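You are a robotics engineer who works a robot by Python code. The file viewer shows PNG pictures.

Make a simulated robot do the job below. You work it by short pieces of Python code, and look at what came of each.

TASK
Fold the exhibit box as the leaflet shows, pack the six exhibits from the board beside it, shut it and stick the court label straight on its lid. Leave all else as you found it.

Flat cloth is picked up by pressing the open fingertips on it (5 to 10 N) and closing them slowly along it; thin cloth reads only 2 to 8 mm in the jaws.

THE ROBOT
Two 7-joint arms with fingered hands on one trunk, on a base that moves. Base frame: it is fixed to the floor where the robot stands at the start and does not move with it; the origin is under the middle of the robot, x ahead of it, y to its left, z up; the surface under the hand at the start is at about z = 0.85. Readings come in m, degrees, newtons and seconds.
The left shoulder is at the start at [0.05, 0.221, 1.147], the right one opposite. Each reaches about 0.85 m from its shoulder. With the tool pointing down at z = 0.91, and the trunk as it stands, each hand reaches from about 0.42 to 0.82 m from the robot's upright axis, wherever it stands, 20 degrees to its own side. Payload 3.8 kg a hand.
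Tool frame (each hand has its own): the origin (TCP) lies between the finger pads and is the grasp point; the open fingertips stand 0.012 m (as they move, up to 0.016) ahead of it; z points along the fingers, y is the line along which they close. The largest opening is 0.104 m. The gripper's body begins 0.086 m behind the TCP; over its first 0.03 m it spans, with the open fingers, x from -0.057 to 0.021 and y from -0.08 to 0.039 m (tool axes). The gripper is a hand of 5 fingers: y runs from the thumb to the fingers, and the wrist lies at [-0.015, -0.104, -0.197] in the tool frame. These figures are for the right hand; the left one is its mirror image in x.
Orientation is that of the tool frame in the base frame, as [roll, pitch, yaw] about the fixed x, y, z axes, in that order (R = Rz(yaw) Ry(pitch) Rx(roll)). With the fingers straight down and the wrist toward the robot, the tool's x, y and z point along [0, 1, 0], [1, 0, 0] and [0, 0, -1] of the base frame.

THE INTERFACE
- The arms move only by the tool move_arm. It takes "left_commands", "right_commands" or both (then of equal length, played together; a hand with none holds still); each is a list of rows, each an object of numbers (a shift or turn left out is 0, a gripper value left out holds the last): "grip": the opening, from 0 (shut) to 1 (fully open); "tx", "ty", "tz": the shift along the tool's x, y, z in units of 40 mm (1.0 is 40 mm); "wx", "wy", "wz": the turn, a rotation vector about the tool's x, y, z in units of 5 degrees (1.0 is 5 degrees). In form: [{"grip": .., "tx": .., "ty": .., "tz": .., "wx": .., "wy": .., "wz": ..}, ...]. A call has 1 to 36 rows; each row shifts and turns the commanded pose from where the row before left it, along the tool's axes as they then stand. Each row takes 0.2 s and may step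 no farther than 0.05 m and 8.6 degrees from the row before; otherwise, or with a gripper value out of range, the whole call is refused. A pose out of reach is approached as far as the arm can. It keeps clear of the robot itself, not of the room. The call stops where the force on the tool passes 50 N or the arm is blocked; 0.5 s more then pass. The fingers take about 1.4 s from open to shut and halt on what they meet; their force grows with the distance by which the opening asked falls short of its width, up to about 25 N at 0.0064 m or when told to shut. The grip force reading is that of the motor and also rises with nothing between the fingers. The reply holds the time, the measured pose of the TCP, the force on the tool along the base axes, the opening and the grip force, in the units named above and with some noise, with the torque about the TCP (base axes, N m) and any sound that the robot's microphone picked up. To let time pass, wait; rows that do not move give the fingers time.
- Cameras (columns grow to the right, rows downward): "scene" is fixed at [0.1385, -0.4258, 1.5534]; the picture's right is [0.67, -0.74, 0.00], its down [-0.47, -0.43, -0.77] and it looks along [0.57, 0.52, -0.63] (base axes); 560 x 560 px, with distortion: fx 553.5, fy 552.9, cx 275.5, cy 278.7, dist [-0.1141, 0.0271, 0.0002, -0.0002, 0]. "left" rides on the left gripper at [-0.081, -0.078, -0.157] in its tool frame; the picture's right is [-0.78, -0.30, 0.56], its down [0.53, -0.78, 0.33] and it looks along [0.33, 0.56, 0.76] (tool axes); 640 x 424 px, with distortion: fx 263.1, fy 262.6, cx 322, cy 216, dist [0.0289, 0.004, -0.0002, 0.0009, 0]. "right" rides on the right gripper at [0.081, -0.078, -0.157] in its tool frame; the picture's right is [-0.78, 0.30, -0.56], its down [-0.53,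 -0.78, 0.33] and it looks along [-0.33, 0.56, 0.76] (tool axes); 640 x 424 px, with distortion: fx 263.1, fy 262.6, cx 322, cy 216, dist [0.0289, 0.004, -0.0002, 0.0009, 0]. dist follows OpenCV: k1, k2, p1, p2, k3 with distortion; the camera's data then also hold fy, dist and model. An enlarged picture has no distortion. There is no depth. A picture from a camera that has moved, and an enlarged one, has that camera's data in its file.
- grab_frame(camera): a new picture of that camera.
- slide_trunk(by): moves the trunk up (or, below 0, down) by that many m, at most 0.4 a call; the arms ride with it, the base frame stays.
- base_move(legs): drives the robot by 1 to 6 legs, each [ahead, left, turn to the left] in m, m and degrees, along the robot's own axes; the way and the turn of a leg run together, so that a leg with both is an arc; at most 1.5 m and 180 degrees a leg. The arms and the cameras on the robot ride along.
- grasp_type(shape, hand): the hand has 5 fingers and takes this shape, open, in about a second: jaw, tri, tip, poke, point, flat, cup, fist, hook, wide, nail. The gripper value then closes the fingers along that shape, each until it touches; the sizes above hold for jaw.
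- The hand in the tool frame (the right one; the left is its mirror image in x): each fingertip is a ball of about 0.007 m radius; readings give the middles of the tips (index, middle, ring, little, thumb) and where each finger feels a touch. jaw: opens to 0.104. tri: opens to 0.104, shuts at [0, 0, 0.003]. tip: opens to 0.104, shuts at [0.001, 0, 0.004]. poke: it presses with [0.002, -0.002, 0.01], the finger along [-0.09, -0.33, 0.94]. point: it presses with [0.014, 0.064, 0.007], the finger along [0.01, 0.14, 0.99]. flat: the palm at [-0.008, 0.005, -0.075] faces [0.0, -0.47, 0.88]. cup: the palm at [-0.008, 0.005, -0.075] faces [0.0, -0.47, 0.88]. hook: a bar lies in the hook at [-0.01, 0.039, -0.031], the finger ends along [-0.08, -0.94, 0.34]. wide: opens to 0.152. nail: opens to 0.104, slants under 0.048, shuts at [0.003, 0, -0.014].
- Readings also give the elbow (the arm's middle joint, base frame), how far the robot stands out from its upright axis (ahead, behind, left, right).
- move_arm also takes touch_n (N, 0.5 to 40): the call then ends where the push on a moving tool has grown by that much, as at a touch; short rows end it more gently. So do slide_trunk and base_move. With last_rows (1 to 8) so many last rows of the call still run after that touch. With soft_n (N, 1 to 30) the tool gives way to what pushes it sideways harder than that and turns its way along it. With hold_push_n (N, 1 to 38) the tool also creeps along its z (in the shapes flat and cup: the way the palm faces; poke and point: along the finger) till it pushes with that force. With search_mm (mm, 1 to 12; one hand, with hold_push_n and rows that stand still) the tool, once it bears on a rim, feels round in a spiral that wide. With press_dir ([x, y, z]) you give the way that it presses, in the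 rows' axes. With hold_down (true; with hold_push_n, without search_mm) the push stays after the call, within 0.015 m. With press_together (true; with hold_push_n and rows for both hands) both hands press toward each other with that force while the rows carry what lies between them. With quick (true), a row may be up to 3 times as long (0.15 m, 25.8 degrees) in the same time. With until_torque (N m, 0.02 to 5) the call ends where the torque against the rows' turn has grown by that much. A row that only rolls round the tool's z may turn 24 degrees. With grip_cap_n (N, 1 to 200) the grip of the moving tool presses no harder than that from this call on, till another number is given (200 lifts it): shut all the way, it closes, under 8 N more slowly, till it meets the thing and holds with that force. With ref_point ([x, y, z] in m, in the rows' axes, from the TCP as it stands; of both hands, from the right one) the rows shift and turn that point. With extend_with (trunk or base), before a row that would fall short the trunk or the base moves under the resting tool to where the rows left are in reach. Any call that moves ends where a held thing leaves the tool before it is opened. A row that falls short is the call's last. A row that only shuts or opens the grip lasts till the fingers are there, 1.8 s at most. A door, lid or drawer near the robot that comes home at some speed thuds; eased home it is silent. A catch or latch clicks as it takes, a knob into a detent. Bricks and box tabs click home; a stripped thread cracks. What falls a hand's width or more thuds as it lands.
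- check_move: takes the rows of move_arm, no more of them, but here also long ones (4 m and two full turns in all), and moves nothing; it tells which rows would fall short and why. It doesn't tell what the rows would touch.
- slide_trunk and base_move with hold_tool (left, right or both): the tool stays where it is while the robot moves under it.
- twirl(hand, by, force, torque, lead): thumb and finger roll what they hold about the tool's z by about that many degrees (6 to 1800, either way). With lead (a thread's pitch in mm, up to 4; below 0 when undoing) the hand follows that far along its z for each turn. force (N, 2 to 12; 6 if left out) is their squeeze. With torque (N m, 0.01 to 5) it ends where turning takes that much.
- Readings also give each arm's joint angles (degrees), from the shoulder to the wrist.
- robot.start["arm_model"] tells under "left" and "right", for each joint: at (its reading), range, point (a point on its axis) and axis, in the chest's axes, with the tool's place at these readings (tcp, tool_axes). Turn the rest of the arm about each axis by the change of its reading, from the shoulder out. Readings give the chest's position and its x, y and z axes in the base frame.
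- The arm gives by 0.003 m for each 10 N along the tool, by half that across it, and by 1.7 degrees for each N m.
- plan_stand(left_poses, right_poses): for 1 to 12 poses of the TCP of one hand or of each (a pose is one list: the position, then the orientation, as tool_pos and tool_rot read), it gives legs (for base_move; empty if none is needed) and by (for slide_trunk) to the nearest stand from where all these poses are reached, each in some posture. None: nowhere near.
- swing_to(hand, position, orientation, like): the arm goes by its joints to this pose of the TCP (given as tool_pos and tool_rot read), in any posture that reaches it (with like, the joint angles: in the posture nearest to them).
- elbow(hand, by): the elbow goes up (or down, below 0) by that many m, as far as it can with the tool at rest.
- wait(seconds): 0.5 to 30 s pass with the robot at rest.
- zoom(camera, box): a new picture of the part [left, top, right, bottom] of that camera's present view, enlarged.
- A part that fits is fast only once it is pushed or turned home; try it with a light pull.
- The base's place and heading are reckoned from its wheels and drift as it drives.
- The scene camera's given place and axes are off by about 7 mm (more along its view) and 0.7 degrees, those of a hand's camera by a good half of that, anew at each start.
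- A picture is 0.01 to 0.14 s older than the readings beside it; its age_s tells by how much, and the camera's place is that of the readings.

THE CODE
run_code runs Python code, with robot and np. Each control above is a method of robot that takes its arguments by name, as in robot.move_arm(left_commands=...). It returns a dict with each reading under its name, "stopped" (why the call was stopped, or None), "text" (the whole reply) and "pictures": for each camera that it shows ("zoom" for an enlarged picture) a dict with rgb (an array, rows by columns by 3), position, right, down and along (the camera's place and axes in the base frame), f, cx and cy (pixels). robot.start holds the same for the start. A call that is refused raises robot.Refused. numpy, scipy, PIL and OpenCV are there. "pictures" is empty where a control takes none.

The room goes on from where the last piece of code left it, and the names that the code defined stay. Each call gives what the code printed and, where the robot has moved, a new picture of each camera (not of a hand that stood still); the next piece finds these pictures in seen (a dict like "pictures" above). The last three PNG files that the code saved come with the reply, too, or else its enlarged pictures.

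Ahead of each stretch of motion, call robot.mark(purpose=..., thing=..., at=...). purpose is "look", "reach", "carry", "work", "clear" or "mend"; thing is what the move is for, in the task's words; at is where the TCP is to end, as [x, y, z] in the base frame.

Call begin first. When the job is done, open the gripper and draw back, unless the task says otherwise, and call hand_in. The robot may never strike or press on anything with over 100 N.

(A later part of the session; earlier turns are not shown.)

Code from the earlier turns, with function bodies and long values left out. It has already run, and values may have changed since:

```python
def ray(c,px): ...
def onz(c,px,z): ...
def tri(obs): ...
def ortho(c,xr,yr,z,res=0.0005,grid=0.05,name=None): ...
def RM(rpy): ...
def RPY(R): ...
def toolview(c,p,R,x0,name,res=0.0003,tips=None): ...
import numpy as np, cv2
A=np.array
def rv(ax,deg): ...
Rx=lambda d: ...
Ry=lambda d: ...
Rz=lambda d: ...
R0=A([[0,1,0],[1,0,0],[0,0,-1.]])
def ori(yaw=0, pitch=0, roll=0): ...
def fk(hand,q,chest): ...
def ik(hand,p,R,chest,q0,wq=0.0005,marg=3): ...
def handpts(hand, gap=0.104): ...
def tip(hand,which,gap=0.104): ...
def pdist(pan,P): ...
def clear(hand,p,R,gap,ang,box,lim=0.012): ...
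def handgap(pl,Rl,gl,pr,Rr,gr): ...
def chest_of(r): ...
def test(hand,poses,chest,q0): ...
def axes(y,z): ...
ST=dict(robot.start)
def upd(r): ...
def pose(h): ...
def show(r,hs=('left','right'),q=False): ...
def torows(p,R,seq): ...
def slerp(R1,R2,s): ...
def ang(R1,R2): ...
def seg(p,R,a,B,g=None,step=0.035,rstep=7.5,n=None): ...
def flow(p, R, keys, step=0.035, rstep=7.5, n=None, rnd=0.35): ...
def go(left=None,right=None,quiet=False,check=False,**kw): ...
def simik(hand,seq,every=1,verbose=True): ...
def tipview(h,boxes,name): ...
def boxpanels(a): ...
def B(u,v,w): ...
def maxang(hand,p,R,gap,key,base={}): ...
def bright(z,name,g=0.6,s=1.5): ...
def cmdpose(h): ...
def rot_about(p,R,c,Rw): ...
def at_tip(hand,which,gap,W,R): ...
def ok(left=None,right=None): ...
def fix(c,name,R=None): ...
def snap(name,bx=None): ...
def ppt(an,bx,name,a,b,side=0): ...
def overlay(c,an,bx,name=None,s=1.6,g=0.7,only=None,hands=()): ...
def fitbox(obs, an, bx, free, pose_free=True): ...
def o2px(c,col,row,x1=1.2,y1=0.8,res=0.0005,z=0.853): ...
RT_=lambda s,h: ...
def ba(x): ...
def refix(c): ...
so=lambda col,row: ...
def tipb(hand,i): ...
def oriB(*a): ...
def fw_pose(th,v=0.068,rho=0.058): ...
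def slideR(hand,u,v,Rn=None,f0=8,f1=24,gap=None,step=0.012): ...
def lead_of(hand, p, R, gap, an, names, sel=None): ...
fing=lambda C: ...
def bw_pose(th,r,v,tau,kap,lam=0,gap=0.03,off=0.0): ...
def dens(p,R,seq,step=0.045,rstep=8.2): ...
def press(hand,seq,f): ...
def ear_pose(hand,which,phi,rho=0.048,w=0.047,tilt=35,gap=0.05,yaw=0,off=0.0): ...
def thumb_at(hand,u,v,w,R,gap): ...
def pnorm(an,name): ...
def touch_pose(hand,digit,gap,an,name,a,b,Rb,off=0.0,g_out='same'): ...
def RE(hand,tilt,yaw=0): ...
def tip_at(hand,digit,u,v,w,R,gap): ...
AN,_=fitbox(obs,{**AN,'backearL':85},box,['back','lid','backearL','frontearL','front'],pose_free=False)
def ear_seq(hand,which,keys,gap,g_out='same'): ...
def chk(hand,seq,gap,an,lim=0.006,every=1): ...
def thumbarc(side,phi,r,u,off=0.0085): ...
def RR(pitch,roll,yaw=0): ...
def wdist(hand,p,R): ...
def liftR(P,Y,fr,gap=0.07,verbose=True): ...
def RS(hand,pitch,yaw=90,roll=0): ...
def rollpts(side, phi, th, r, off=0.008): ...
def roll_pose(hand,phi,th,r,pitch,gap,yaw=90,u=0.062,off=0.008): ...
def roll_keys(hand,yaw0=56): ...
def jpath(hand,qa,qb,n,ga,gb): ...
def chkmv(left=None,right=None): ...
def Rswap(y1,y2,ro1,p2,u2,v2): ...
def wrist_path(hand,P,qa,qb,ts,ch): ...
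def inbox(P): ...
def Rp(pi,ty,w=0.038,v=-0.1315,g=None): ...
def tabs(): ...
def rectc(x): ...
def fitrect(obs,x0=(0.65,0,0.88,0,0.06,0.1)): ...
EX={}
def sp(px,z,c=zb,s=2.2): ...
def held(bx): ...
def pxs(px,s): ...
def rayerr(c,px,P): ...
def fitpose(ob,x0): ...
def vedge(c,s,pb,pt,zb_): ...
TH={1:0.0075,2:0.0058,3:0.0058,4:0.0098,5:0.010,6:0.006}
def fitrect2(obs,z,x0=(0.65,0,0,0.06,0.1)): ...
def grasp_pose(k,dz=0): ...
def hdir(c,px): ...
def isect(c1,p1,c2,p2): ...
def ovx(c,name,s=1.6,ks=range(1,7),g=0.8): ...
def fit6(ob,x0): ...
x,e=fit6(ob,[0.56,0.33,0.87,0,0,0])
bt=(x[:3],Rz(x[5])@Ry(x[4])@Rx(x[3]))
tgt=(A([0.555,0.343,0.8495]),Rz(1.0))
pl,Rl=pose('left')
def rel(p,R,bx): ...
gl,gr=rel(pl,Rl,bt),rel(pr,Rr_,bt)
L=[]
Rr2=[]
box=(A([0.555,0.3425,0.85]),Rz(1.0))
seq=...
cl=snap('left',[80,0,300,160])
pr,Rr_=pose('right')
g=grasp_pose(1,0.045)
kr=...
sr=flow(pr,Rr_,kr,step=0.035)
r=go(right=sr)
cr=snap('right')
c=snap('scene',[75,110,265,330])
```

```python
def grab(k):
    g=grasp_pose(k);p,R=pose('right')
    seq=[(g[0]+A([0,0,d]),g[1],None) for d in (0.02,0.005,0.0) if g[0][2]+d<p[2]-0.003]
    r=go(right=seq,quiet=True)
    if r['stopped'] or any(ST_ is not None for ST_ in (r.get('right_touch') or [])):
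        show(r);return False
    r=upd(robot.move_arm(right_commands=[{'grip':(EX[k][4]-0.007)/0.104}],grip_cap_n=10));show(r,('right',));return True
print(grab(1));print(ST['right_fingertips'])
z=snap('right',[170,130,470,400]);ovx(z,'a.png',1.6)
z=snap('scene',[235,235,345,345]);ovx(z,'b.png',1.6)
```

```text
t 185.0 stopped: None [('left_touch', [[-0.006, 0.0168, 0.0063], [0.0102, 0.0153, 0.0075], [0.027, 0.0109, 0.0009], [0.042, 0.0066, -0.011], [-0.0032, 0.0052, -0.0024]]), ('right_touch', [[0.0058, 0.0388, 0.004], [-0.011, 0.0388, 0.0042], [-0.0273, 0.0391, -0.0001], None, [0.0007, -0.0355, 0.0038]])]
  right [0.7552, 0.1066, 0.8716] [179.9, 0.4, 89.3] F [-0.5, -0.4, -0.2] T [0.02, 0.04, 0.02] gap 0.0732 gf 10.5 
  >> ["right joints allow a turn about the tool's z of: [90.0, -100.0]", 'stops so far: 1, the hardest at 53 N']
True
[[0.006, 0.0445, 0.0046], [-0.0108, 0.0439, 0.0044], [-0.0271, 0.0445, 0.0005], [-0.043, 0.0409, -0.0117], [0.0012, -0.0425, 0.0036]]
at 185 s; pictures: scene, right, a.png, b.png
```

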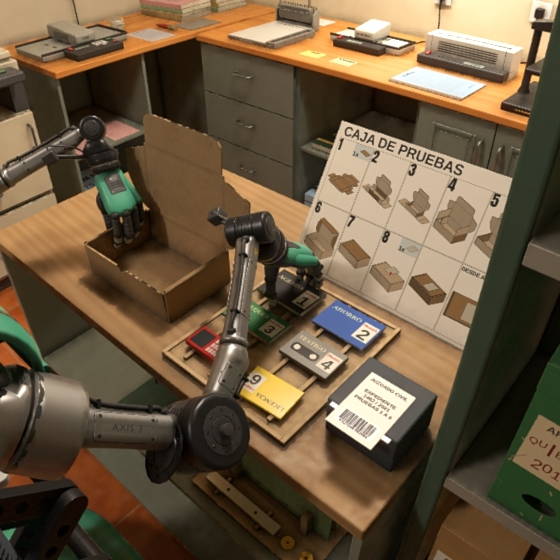

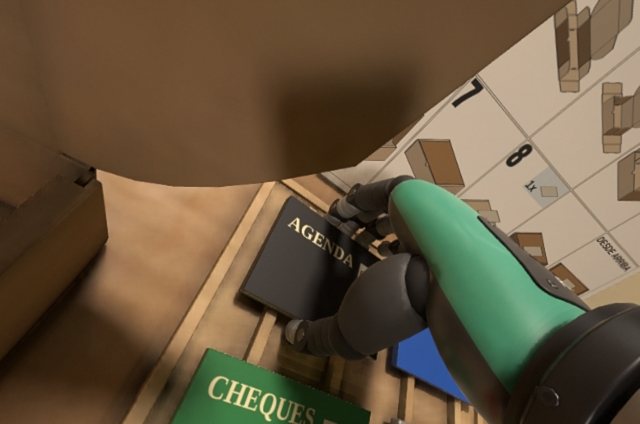

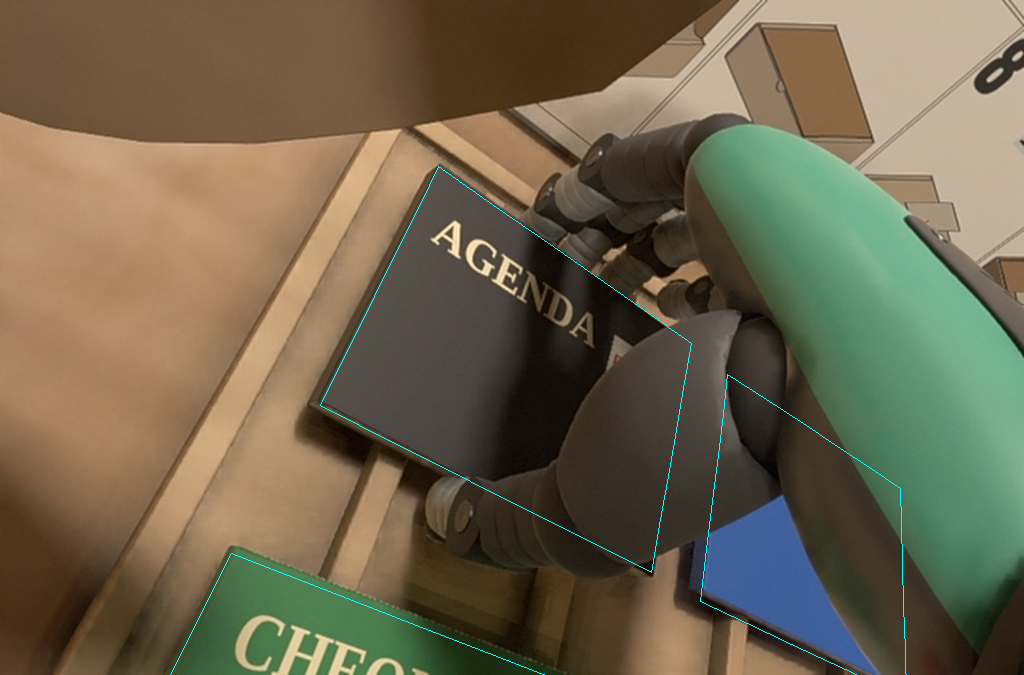

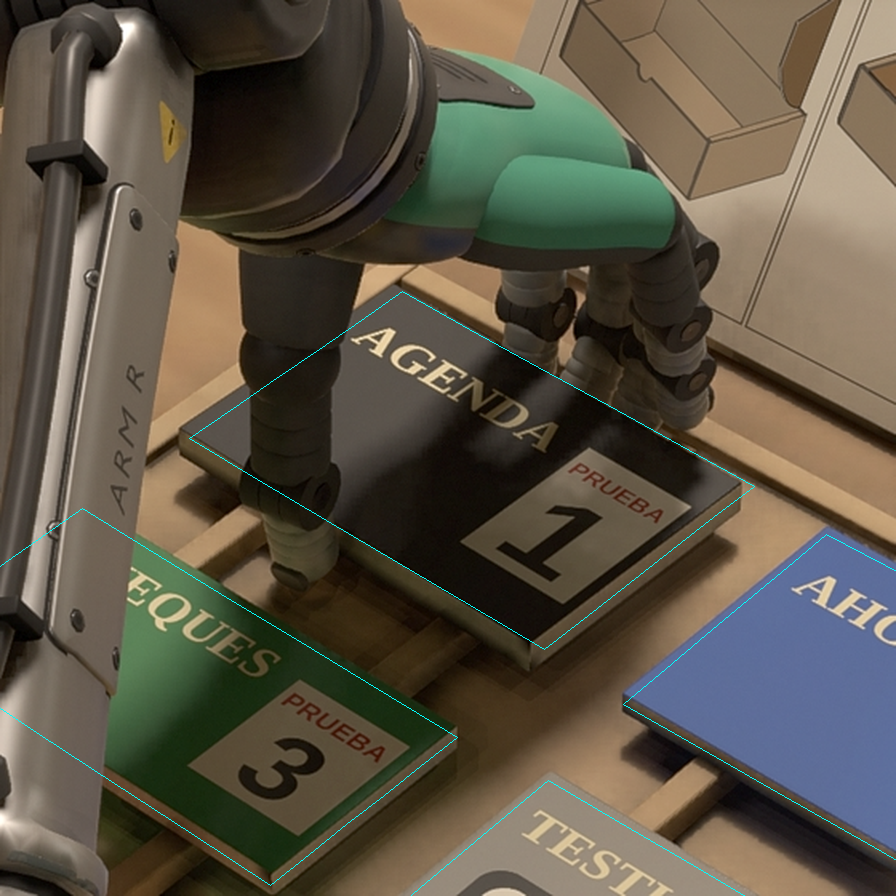

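```python
STACK=[0.003]
def carry_path(k,u=0.080,v=0.0,zc=0.962):
    p,R=pose('right');Rb=box[1]@R0;dest=B(u,v,STACK[0]+0.0128)
    ks=[(p+A([0,0,0.03]),R,None)]
    if p[0]>0.7:
        ks+=[(A([0.70,max(p[1]-0.002,0.04),0.94]),slerp(R,Rb,0.5),None),(A([0.648,0.135,zc]),Rb,None)]
    else:
        ks+=[(A([p[0]+(dest[0]-p[0])*0.35,max(p[1]+0.03,0.11),zc-0.008]),slerp(R,Rb,0.6),None)]
    ks+=[(A([dest[0]+0.002,0.235,zc+0.003]),Rb,None),(dest*A([1,1,0])+A([0,-0.012,zc-0.006]),Rb,None),(dest+A([0,0,0.03]),Rb,None)]
    seq=flow(p,R,ks,step=0.04)+[(dest+A([0,0,0.009]),Rb,None),(dest,Rb,None)]
    return [(a,b,None) for a,b,g in seq]
def itemclear(k,seq):
    x=EX[k];worst=(1,None);pans=boxpanels(AN)
    G=A([[a*x[5]/2-0.009,b*x[4]/2,0.0028+TH[k]/2] for a in (-1,-.5,0,.5,1) for b in (-1,0,1)])
    for i,s in enumerate(seq):
        Pb=((G@s[1].T+s[0])-box[0])@box[1]
        for nm in ('dustR','sideR','spineR','innerR','front','back','lid'):
            d=pdist(pans[nm],Pb).min()
            if d<worst[0]:worst=(round(float(d),3),i,nm)
    return worst
def vet(k,seq,gap):
    lp=(*pose('left'),0.01)
    print('item',itemclear(k,seq) if k else None,'hand',[(i,{a:b[0] for a,b in c.items()}) for i,c in ((i,clear('right',s[0],s[1],gap,AN,box,0.012)) for i,s in enumerate(seq)) if set(c)-{'base','table'}],'gap',round(min(float(handgap(*lp,s[0],s[1],gap)) for s in seq),3),chkmv(right=seq))
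seq=carry_path(1);vet(1,seq,0.074);print(len(seq))
```

```text
item (0.03, 7, 'spineR') hand [] gap 0.048 every row is in reach
13
at 185 s; pictures: scene
```

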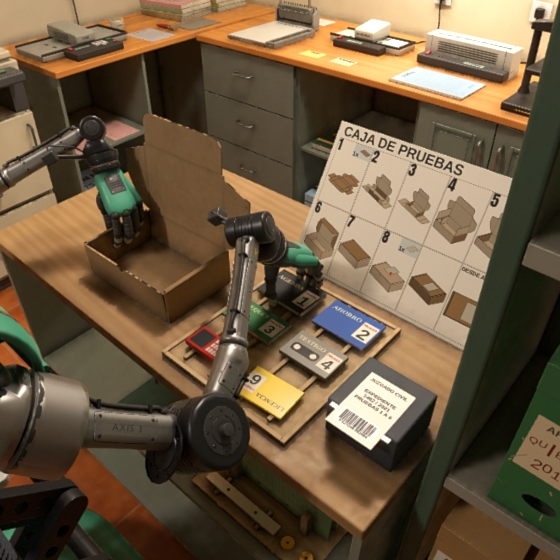

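```python
robot.mark(purpose='carry',thing='exhibit 1 (AGENDA)',at=seq[-1][0].tolist())
r=go(right=seq);print(r.get('heard'))
cl=snap('left'); overlay(cl,AN,box,'a.png',s=1.6)
cr=snap('right'); overlay(cr,AN,box,'b.png',s=1.6)
```

```text
t 188.1 stopped: None [('left_touch', [[-0.0053, 0.0169, 0.0058], [0.0095, 0.0145, 0.0065], [0.0271, 0.0111, 0.0009], [0.0422, 0.0072, -0.0125], [-0.0028, 0.0054, -0.0027]]), ('right_touch', [[0.0058, 0.0391, 0.0035], [-0.0108, 0.0388, 0.0047], [-0.0284, 0.0395, 0.001], None, [-0.0001, -0.0365, 0.0043]])]
  left [0.6251, 0.4767, 0.8973] [-169.5, 3.9, -7.3] F [-1.8, -0.1, 2.7] T [-0.22, 0.05, -0.14] gap 0.0117 gf 25.6 
  right [0.6303, 0.3405, 0.8678] [-179.9, -0.1, 91.2] F [0.0, -0.9, -0.6] T [0.0, 0.02, 0.0] gap 0.0731 gf 10.0 
  >> ["right joints allow a turn about the tool's z of: [80.0, -140.0]", 'stops so far: 1, the hardest at 53 N']
    right off aim [-4.7 -3.4  2. ] 0.2
None
at 188 s; pictures: scene, right, a.png, b.png
```

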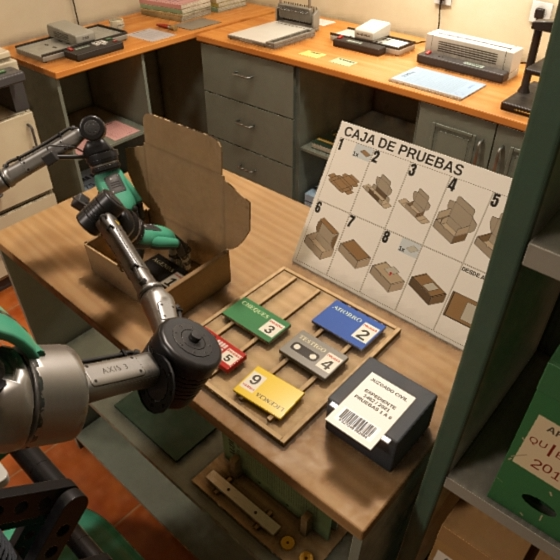

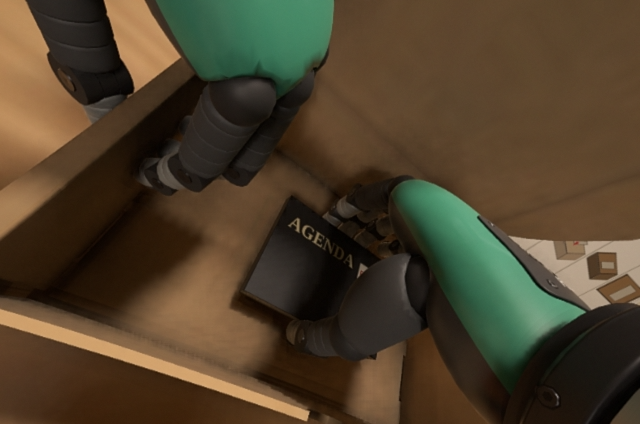

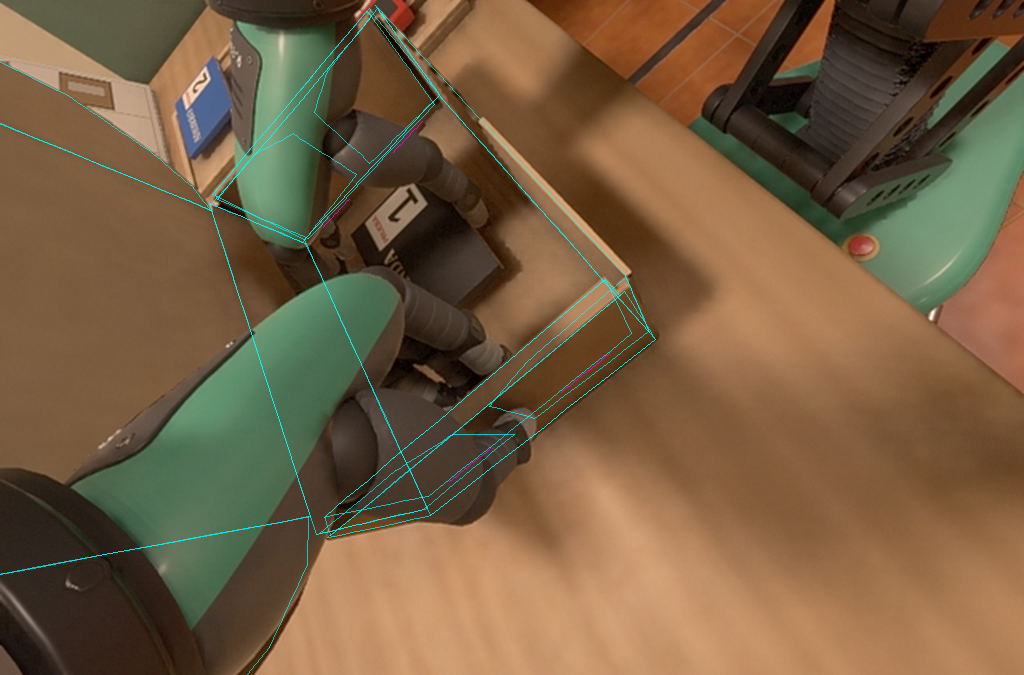

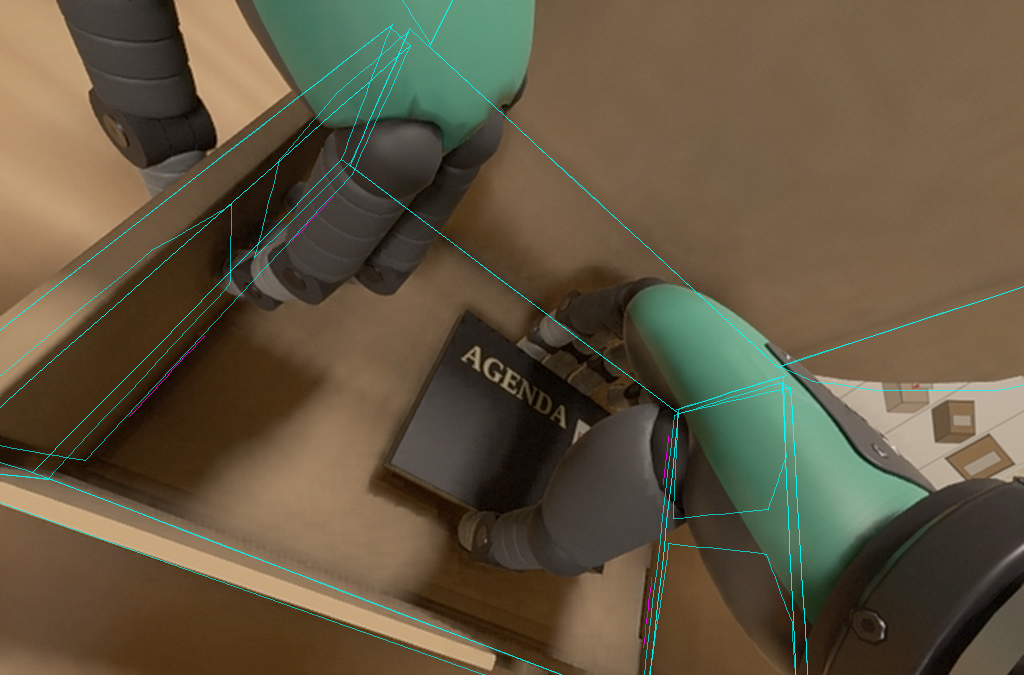

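```python
zlf=snap('right',[575,255,640,320]); bright(zlf,'c.png',0.8,1.6)
def release(k,u=0.079,v=0.0):
    p,R=pose('right');dest=B(u,v,STACK[0]+0.0125)
    if np.linalg.norm(dest-p)>0.002:go(right=[(dest,R,None)],quiet=True)
    robot.mark(purpose='clear',thing='exhibit %d'%k,at=dest.tolist())
    r=upd(robot.move_arm(right_commands=[{'grip':(EX[k][4]+0.016)/0.104}]));STACK[0]+=TH[k]
    t=r.get('right_touch');print('released',k,np.round(r['right_tool_pos'],4),r['right_finger_gap'],t,r.get('heard'));return t
def back_path(k,zc=0.958):
    p,R=pose('right');g=grasp_pose(k);G=g[0];w=g[2]
    ks=[(p+A([0,0,0.035]),R,None),(A([p[0]+0.002,p[1]-0.025,zc]),R,None),(A([p[0]+0.004,0.21,zc+0.002]),R,w)]
    if G[0]>0.7:ks+=[(A([0.655,0.10,zc-0.005]),slerp(R,g[1],0.5),w)]
    ks+=[(G+A([-0.004 if G[0]>0.6 else 0.004,0.006,0.052]),g[1],w),(G+A([0,0,0.028]),g[1],w)]
    return flow(p,R,ks,step=0.042)
t=release(1)
seq=back_path(2);vet(0,seq,0.09);print(len(seq))
```

```text
released 1 [0.635  0.3444 0.866 ] 0.0909 None None
item None hand [] gap 0.06 every row is in reach
12
at 190 s; pictures: scene, right, c.png
```

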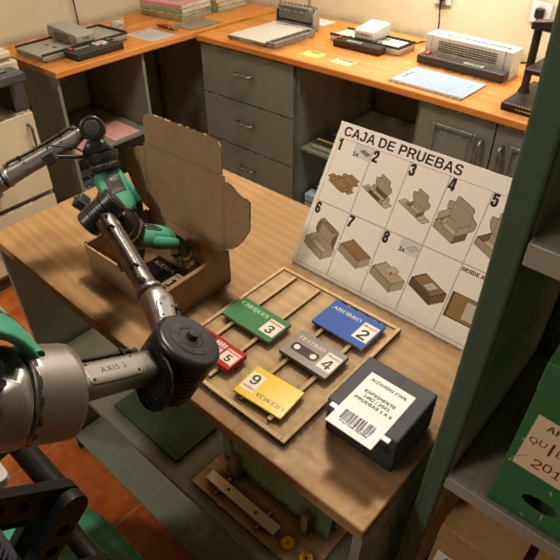

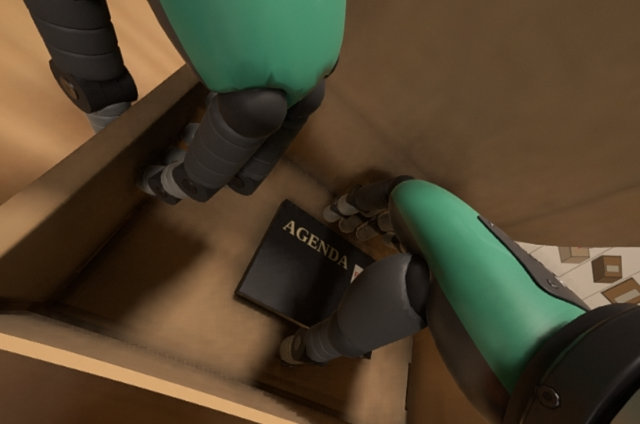

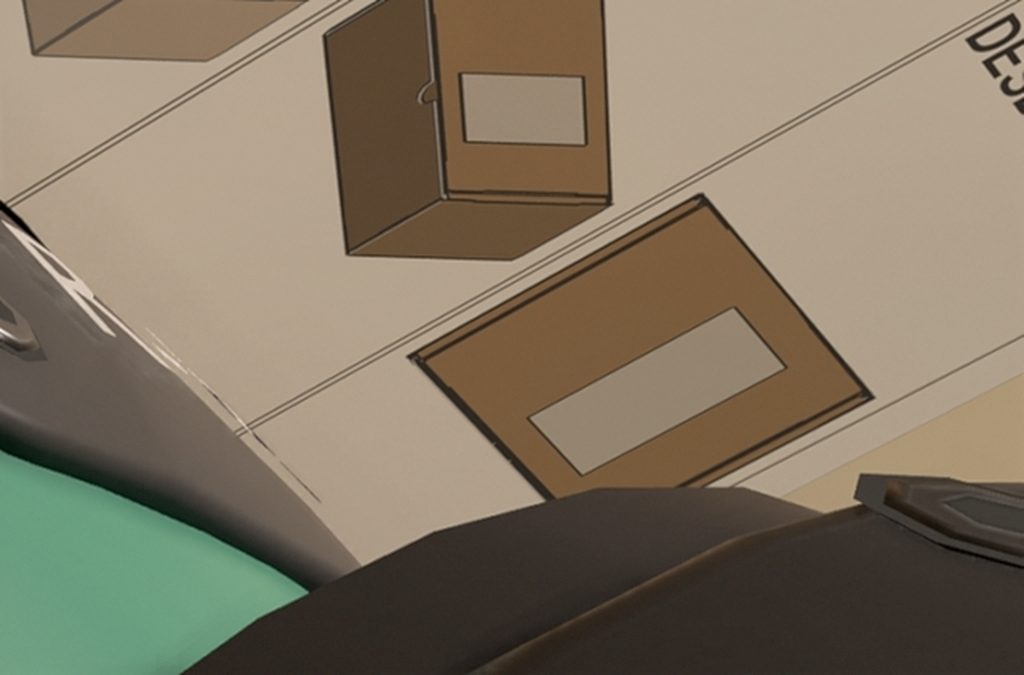

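```python
def fetch(k):
    seq=back_path(k);vet(0,seq,EX[k][4]+0.016)
    robot.mark(purpose='reach',thing='exhibit %d'%k,at=grasp_pose(k)[0].tolist())
    r=go(right=seq,quiet=True)
    if r['stopped']:show(r);return False
    print('elbow',ST['right_elbow'],np.round(pose('right')[0]-seq[-1][0],4))
    return grab(k)
print(fetch(2))
z=snap('right',[170,130,470,400]);ovx(z,'a.png',1.6)
seq=carry_path(2);vet(2,seq,0.074)
```

```text
item None hand [] gap 0.06 every row is in reach
elbow [0.3586, -0.1769, 1.0456] [ 0.0037  0.0023 -0.0004]
t 193.9 stopped: None [('left_touch', [[-0.0071, 0.018, 0.0056], [0.0104, 0.015, 0.007], [0.0264, 0.0111, 0.0009], [0.0424, 0.0061, -0.0124], [-0.0018, 0.0051, -0.0023]]), ('right_touch', [[0.0107, 0.0581, 0.01], None, None, None, None])]
  left [0.6268, 0.477, 0.8981] [-169.5, 3.7, -7.2] F [1.2, -1.4, 3.6] T [-0.25, -0.04, -0.08] gap 0.0114 gf 25.0 
  right [0.7553, -0.0262, 0.8727] [179.8, 0.2, 90.9] F [-0.1, -0.1, 2.5] T [0.04, -0.1, -0.01] gap 0.0913 gf 0.0 
  >> ["right joints allow a turn about the tool's z of: [110.0, -80.0]", 'stops so far: 1, the hardest at 53 N']
False
item (0.032, 9, 'spineR') hand [] gap 0.053 every row is in reach
at 194 s; pictures: scene, right, a.png
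```

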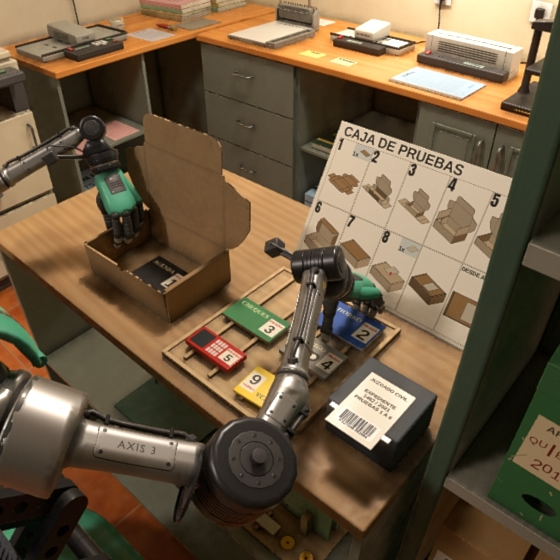

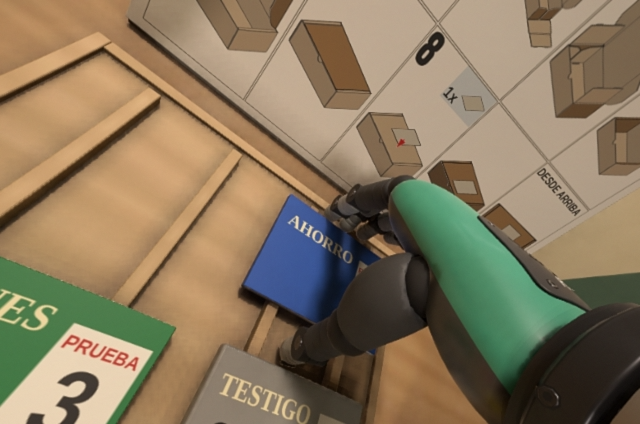

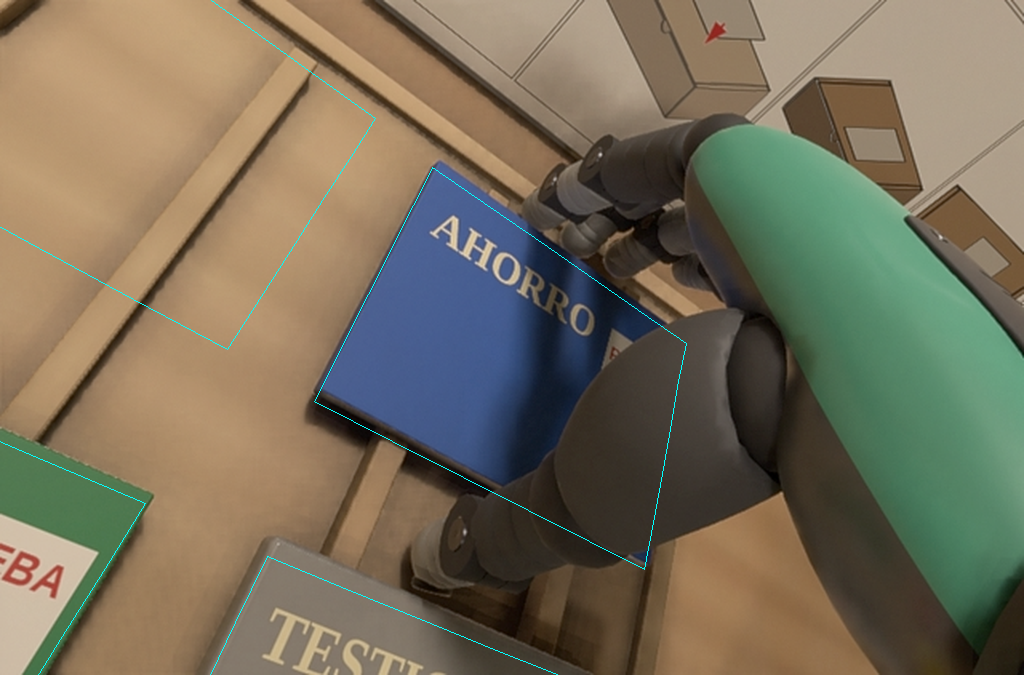

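```python
def close(k):
    r=upd(robot.move_arm(right_commands=[{'grip':(EX[k][4]-0.007)/0.104}],grip_cap_n=10));t=r.get('right_touch')
    print('closed',k,r['right_finger_gap'],r['right_gripper_force'],t,r['right_force'])
    return t is not None and t[4] is not None and sum(x is not None for x in t[:3])>=2 and abs(r['right_finger_gap']-EX[k][4])<0.005 and r['right_gripper_force']>5
def deliver(k):
    seq=carry_path(k)[:-1];vet(k,seq,EX[k][4])
    robot.mark(purpose='carry',thing='exhibit %d'%k,at=seq[-1][0].tolist())
    r=go(right=seq,quiet=True);t=r.get('right_touch');print('carried',r['stopped'],r['right_finger_gap'],t,r['right_force'],r.get('heard'))
    if r['stopped'] or t is None or t[4] is None:return False
    return release(k) is None
if close(2):print(deliver(2))
cl=snap('left',[180,40,400,220]); bright(cl,'a.png',0.6,1.5)
```

```text
closed 2 0.0716 9.4 [[0.0057, 0.0375, 0.004], [-0.0107, 0.0355, 0.0038], [-0.0275, 0.0365, 0.0004], None, [0.0012, -0.0377, 0.0032]] [0.4, 0.2, -0.5]
item (0.032, 9, 'spineR') hand [] gap 0.054 every row is in reach
carried None 0.0712 [[0.0064, 0.0374, 0.0043], [-0.011, 0.0363, 0.0044], [-0.0278, 0.0359, -0.0001], None, [0.0, -0.0389, 0.0028]] [-0.9, 0.5, -0.3] None
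released 2 [0.6344 0.3425 0.8724] 0.0891 None None
True
at 200 s; pictures: scene, right, a.png
```

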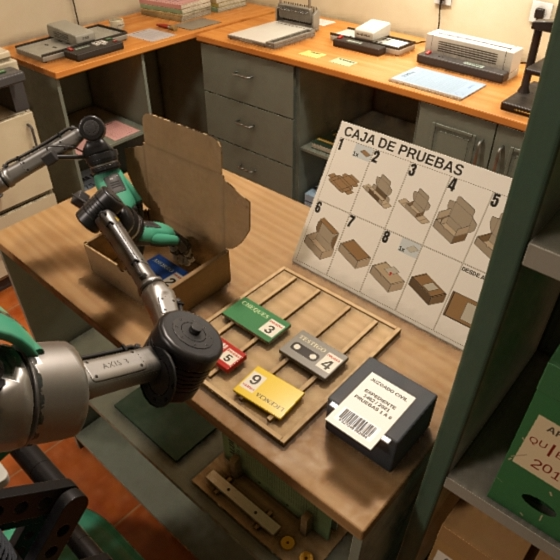

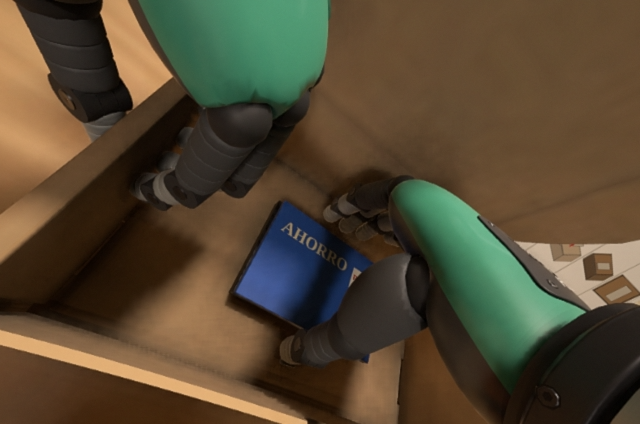

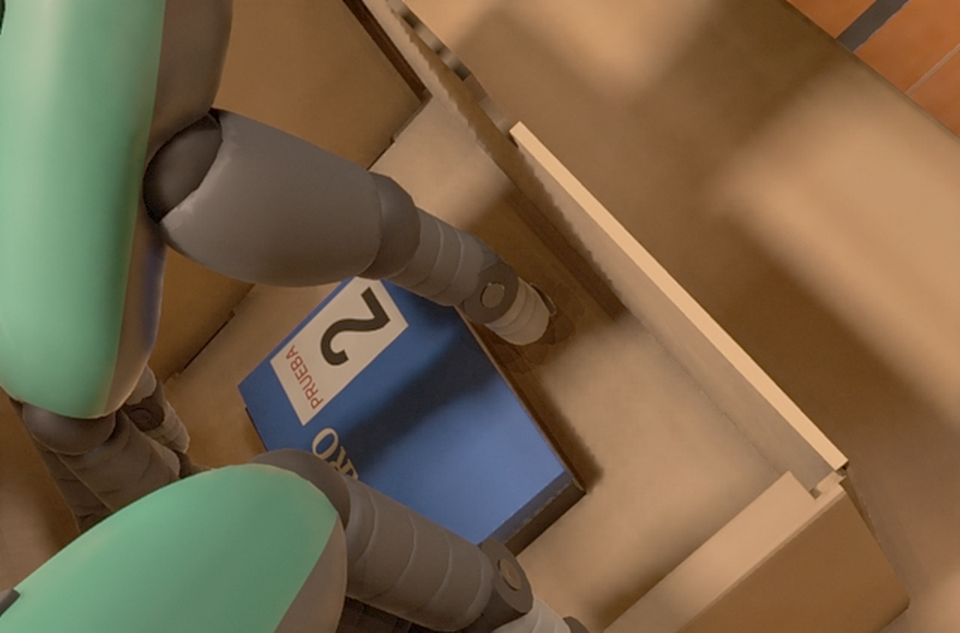

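```python
for k in (3,4,5,6):EX[k][0]+=0.001
def grab(k):
    g=grasp_pose(k);p,R=pose('right')
    seq=[(g[0]+A([0,0,d]),g[1],None) for d in (0.02,0.005,0.0) if g[0][2]+d<p[2]-0.009 or d==0]
    r=go(right=seq,quiet=True);print('down',np.round(pose('right')[0]-g[0],4),r['right_force'],r.get('right_touch'))
    if r['stopped'] or r['right_force'][2]>4:return False
    return close(k)
ok3=fetch(3)
if ok3:print(deliver(3))
cl=snap('left',[180,40,400,220]); bright(cl,'a.png',0.6,1.5)
```

```text
item None hand [] gap 0.064 every row is in reach
elbow [0.3623, -0.167, 1.026] [-0.0015  0.0006  0.0015]
down [ 0.0004  0.0002 -0.0015] [0.7, 0.0, -0.8] None
closed 3 0.0551 10.2 [[0.0065, 0.0289, 0.0037], [-0.0111, 0.0287, 0.0041], [-0.0276, 0.0287, 0.0013], None, [0.0007, -0.0302, 0.0033]] [-0.4, 0.1, 0.3]
item (0.029, 2, 'spineR') hand [] gap 0.055 every row is in reach
carried None 0.0542 [[0.0057, 0.0296, 0.004], [-0.011, 0.029, 0.0044], [-0.0276, 0.0291, 0.0004], None, [0.0002, -0.0314, 0.0031]] [0.5, 0.5, 0.0] None
released 3 [0.6329 0.3445 0.8787] 0.0776 None None
True
at 209 s; pictures: scene, right, a.png
```

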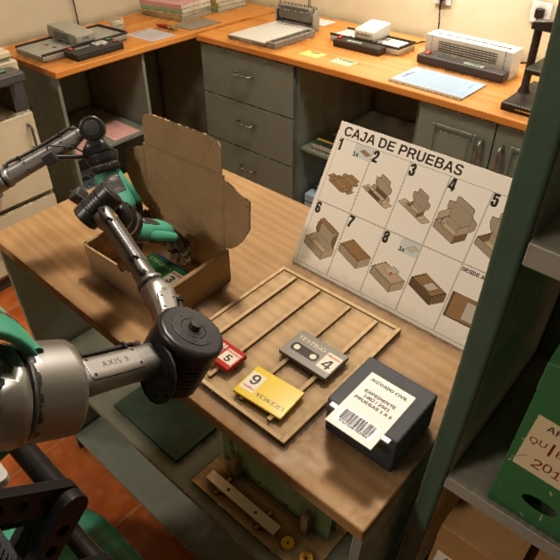

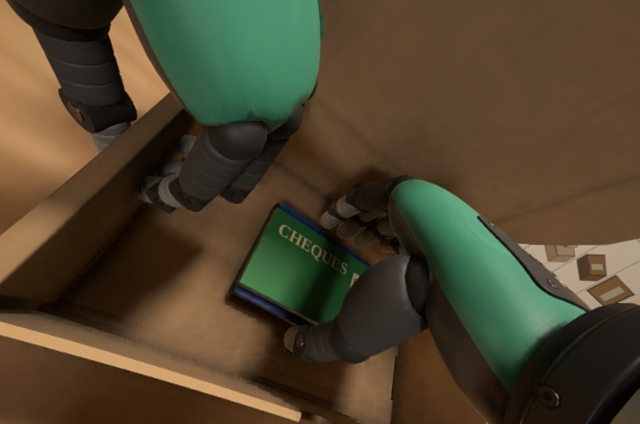

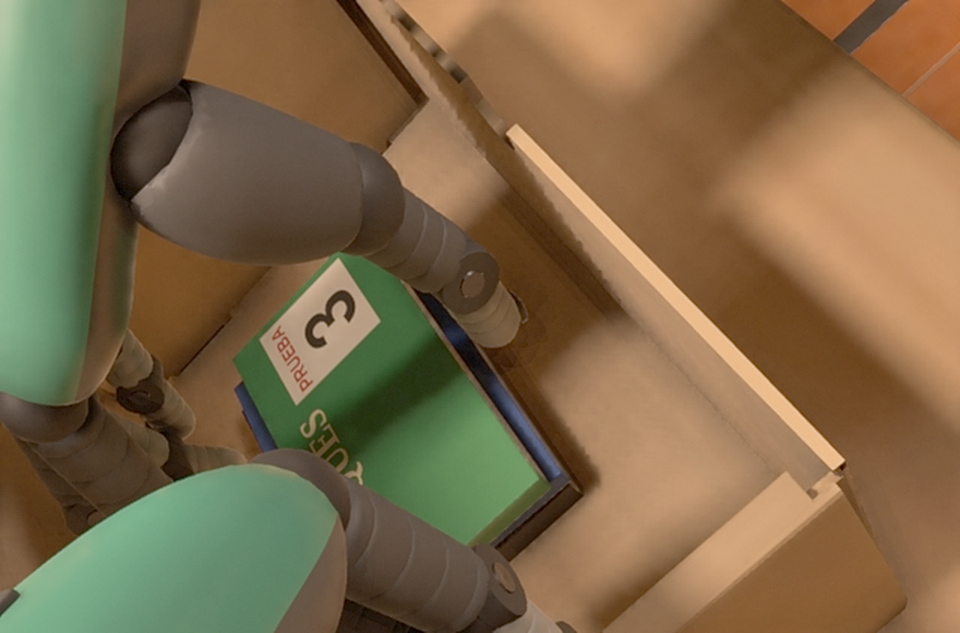

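```python
if fetch(4):print(deliver(4))
cl=snap('left',[180,40,400,220]); bright(cl,'a.png',0.6,1.5)
```

```text
item None hand [] gap 0.063 every row is in reach
elbow [0.2904, -0.2337, 1.0663] [ 0.0037  0.0002 -0.0001]
down [-0.0013 -0.0005 -0.001 ] [-0.6, 0.5, 0.0] None
closed 4 0.0584 9.8 [[0.0059, 0.0326, 0.0039], [-0.0111, 0.03, 0.0034], [-0.0268, 0.0304, 0.0008], None, [-0.0006, -0.0327, 0.003]] [1.0, -0.6, 0.4]
item (0.029, 6, 'spineR') hand [] gap 0.054 every row is in reach
carried None 0.0587 [[0.0069, 0.0321, 0.004], [-0.0116, 0.0307, 0.0042], [-0.0281, 0.0302, -0.0004], None, [0.0005, -0.0332, 0.0023]] [-0.5, 0.2, -0.7] None
released 4 [0.6329 0.3434 0.8862] 0.0767 None None
True
at 219 s; pictures: scene, right, a.png
```

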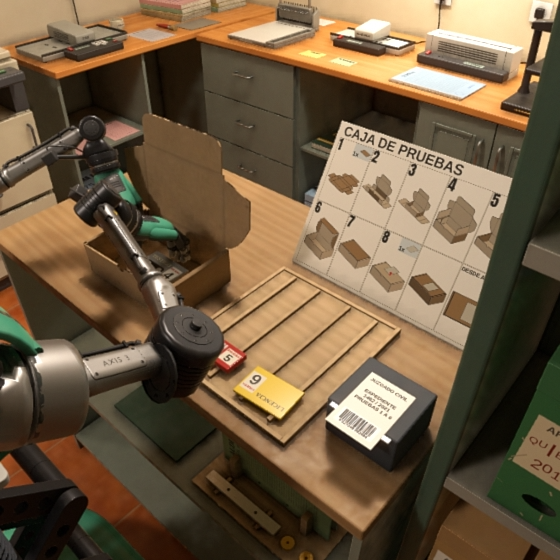

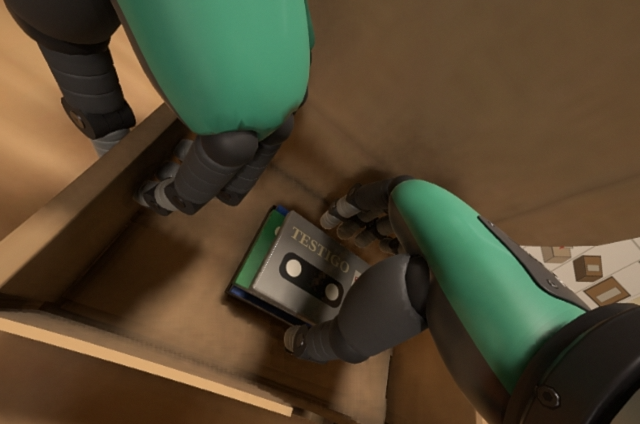

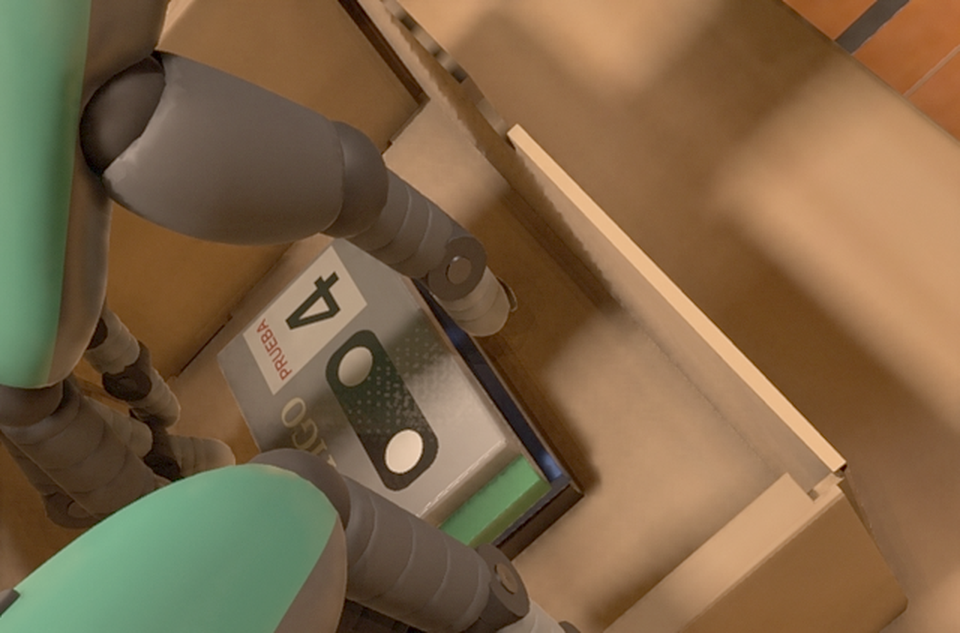

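```python
EX[6][1]-=0.004
if fetch(6):print(deliver(6))
cl=snap('left',[180,40,400,220]); bright(cl,'a.png',0.6,1.5)
```

```text
item None hand [] gap 0.064 every row is in reach
elbow [0.2098, -0.2704, 1.1352] [-0.0011  0.0023  0.0002]
down [ 0.0005 -0.0014  0.0014] [1.7, 0.3, 7.2] [None, None, None, None, [0.0029, -0.0522, 0.0111]]
at 222 s; pictures: scene, right, a.png
```

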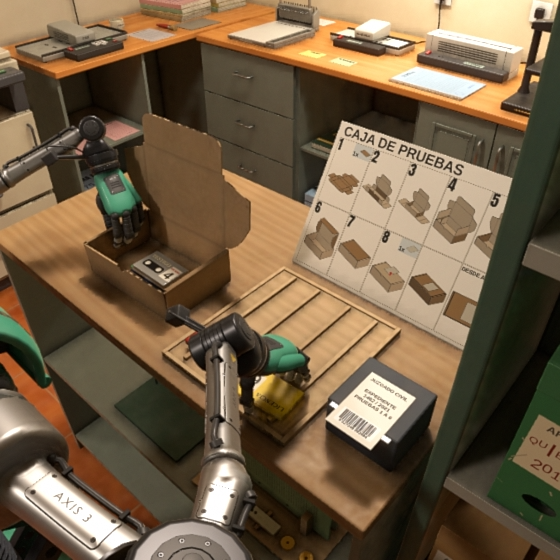

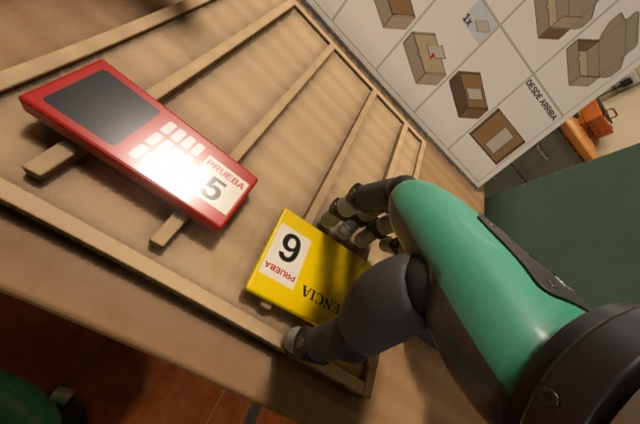

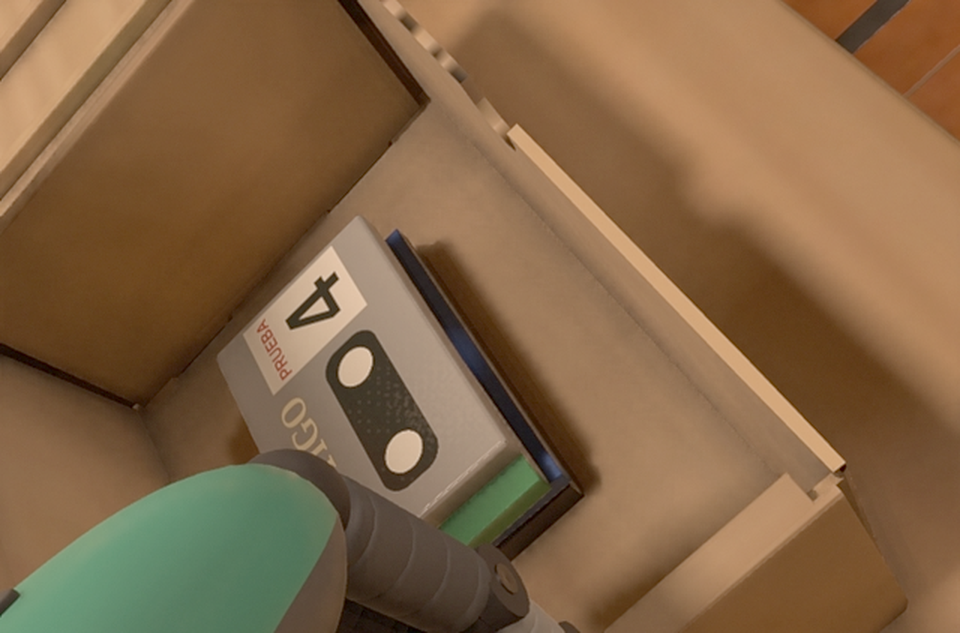

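```python
r=upd(robot.move_arm(right_commands=[{'tz':-0.03}]))
if close(6):print(deliver(6))
cl=snap('left',[180,40,400,220]); bright(cl,'a.png',0.6,1.5)
```

```text
closed 6 0.0599 10.1 [[0.0058, 0.0315, 0.0041], [-0.0107, 0.0325, 0.0042], [-0.0278, 0.0308, 0.0004], None, [-0.0004, -0.0318, 0.0026]] [0.3, -0.4, 3.4]
item (0.03, 6, 'spineR') hand [] gap 0.056 every row is in reach
carried None 0.0593 [[0.0064, 0.0322, 0.0036], [-0.0109, 0.0321, 0.0043], [-0.028, 0.0307, 0.0028], None, [0.0004, -0.0324, 0.003]] [0.7, 1.0, -0.2] None
released 6 [0.6344 0.344  0.895 ] 0.0795 None None
True
at 229 s; pictures: scene, right, a.png
```

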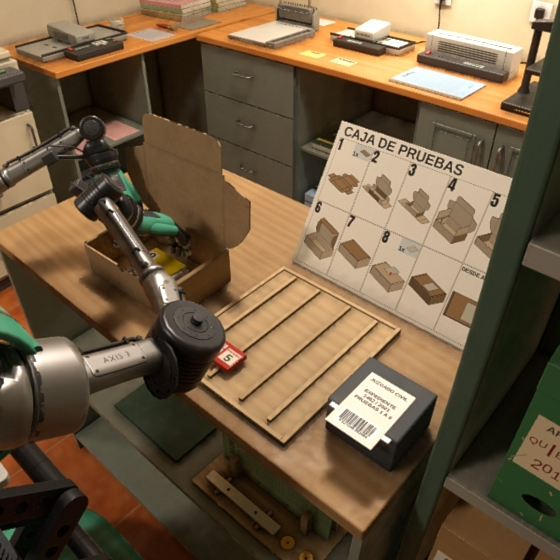

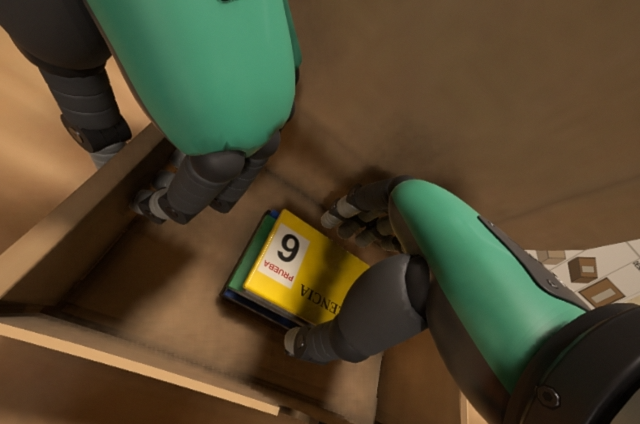

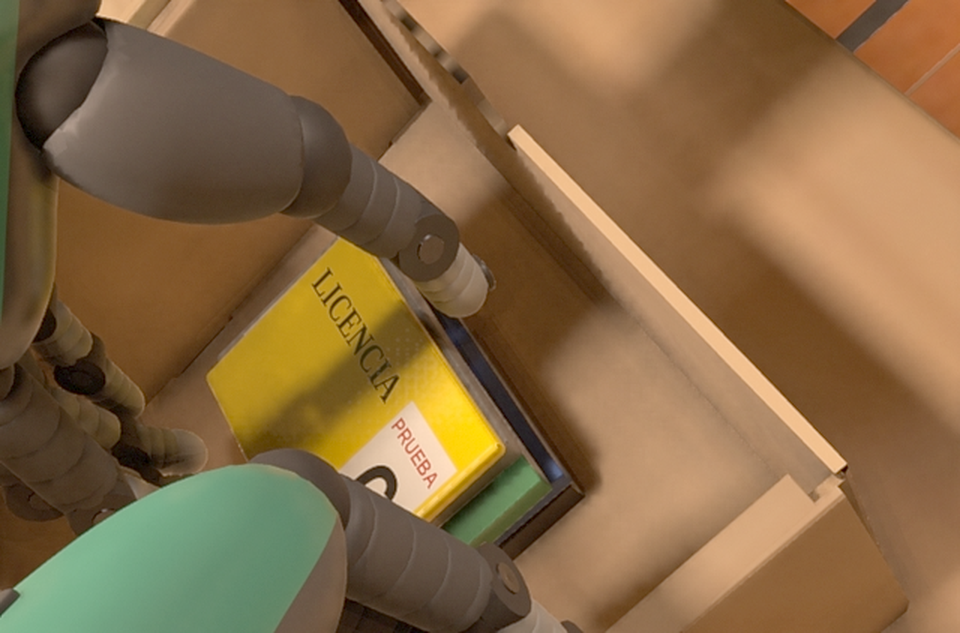

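```python
if fetch(5):print(deliver(5))
cl=snap('left',[180,40,400,220]); bright(cl,'a.png',0.6,1.5)
c=snap('scene',[75,110,265,330]); overlay(c,AN,box,'c.png',s=1.6)
print(STACK)
```

```text
item None hand [] gap 0.065 every row is in reach
elbow [0.3195, -0.2052, 1.0353] [-0.0002 -0.0006 -0.0017]
down [-0.0007  0.0004  0.0016] [-0.2, 0.6, -0.6] None
closed 5 0.0415 9.9 [[0.0062, 0.0229, 0.0041], [-0.0108, 0.0219, 0.0042], [-0.0284, 0.0212, 0.0], None, [0.0017, -0.0242, 0.0028]] [-1.0, 0.4, -0.4]
item (0.026, 3, 'spineR') hand [] gap 0.058 every row is in reach
carried None 0.0404 [[0.0068, 0.0217, 0.0048], [-0.0115, 0.0214, 0.0036], [-0.0288, 0.0216, -0.0009], None, [-0.0009, -0.0242, 0.0027]] [0.2, -0.8, -0.7] None
released 5 [0.6339 0.3433 0.9008] 0.0614 None None
True
[0.0479]
at 237 s; pictures: scene, right, a.png, c.png
```

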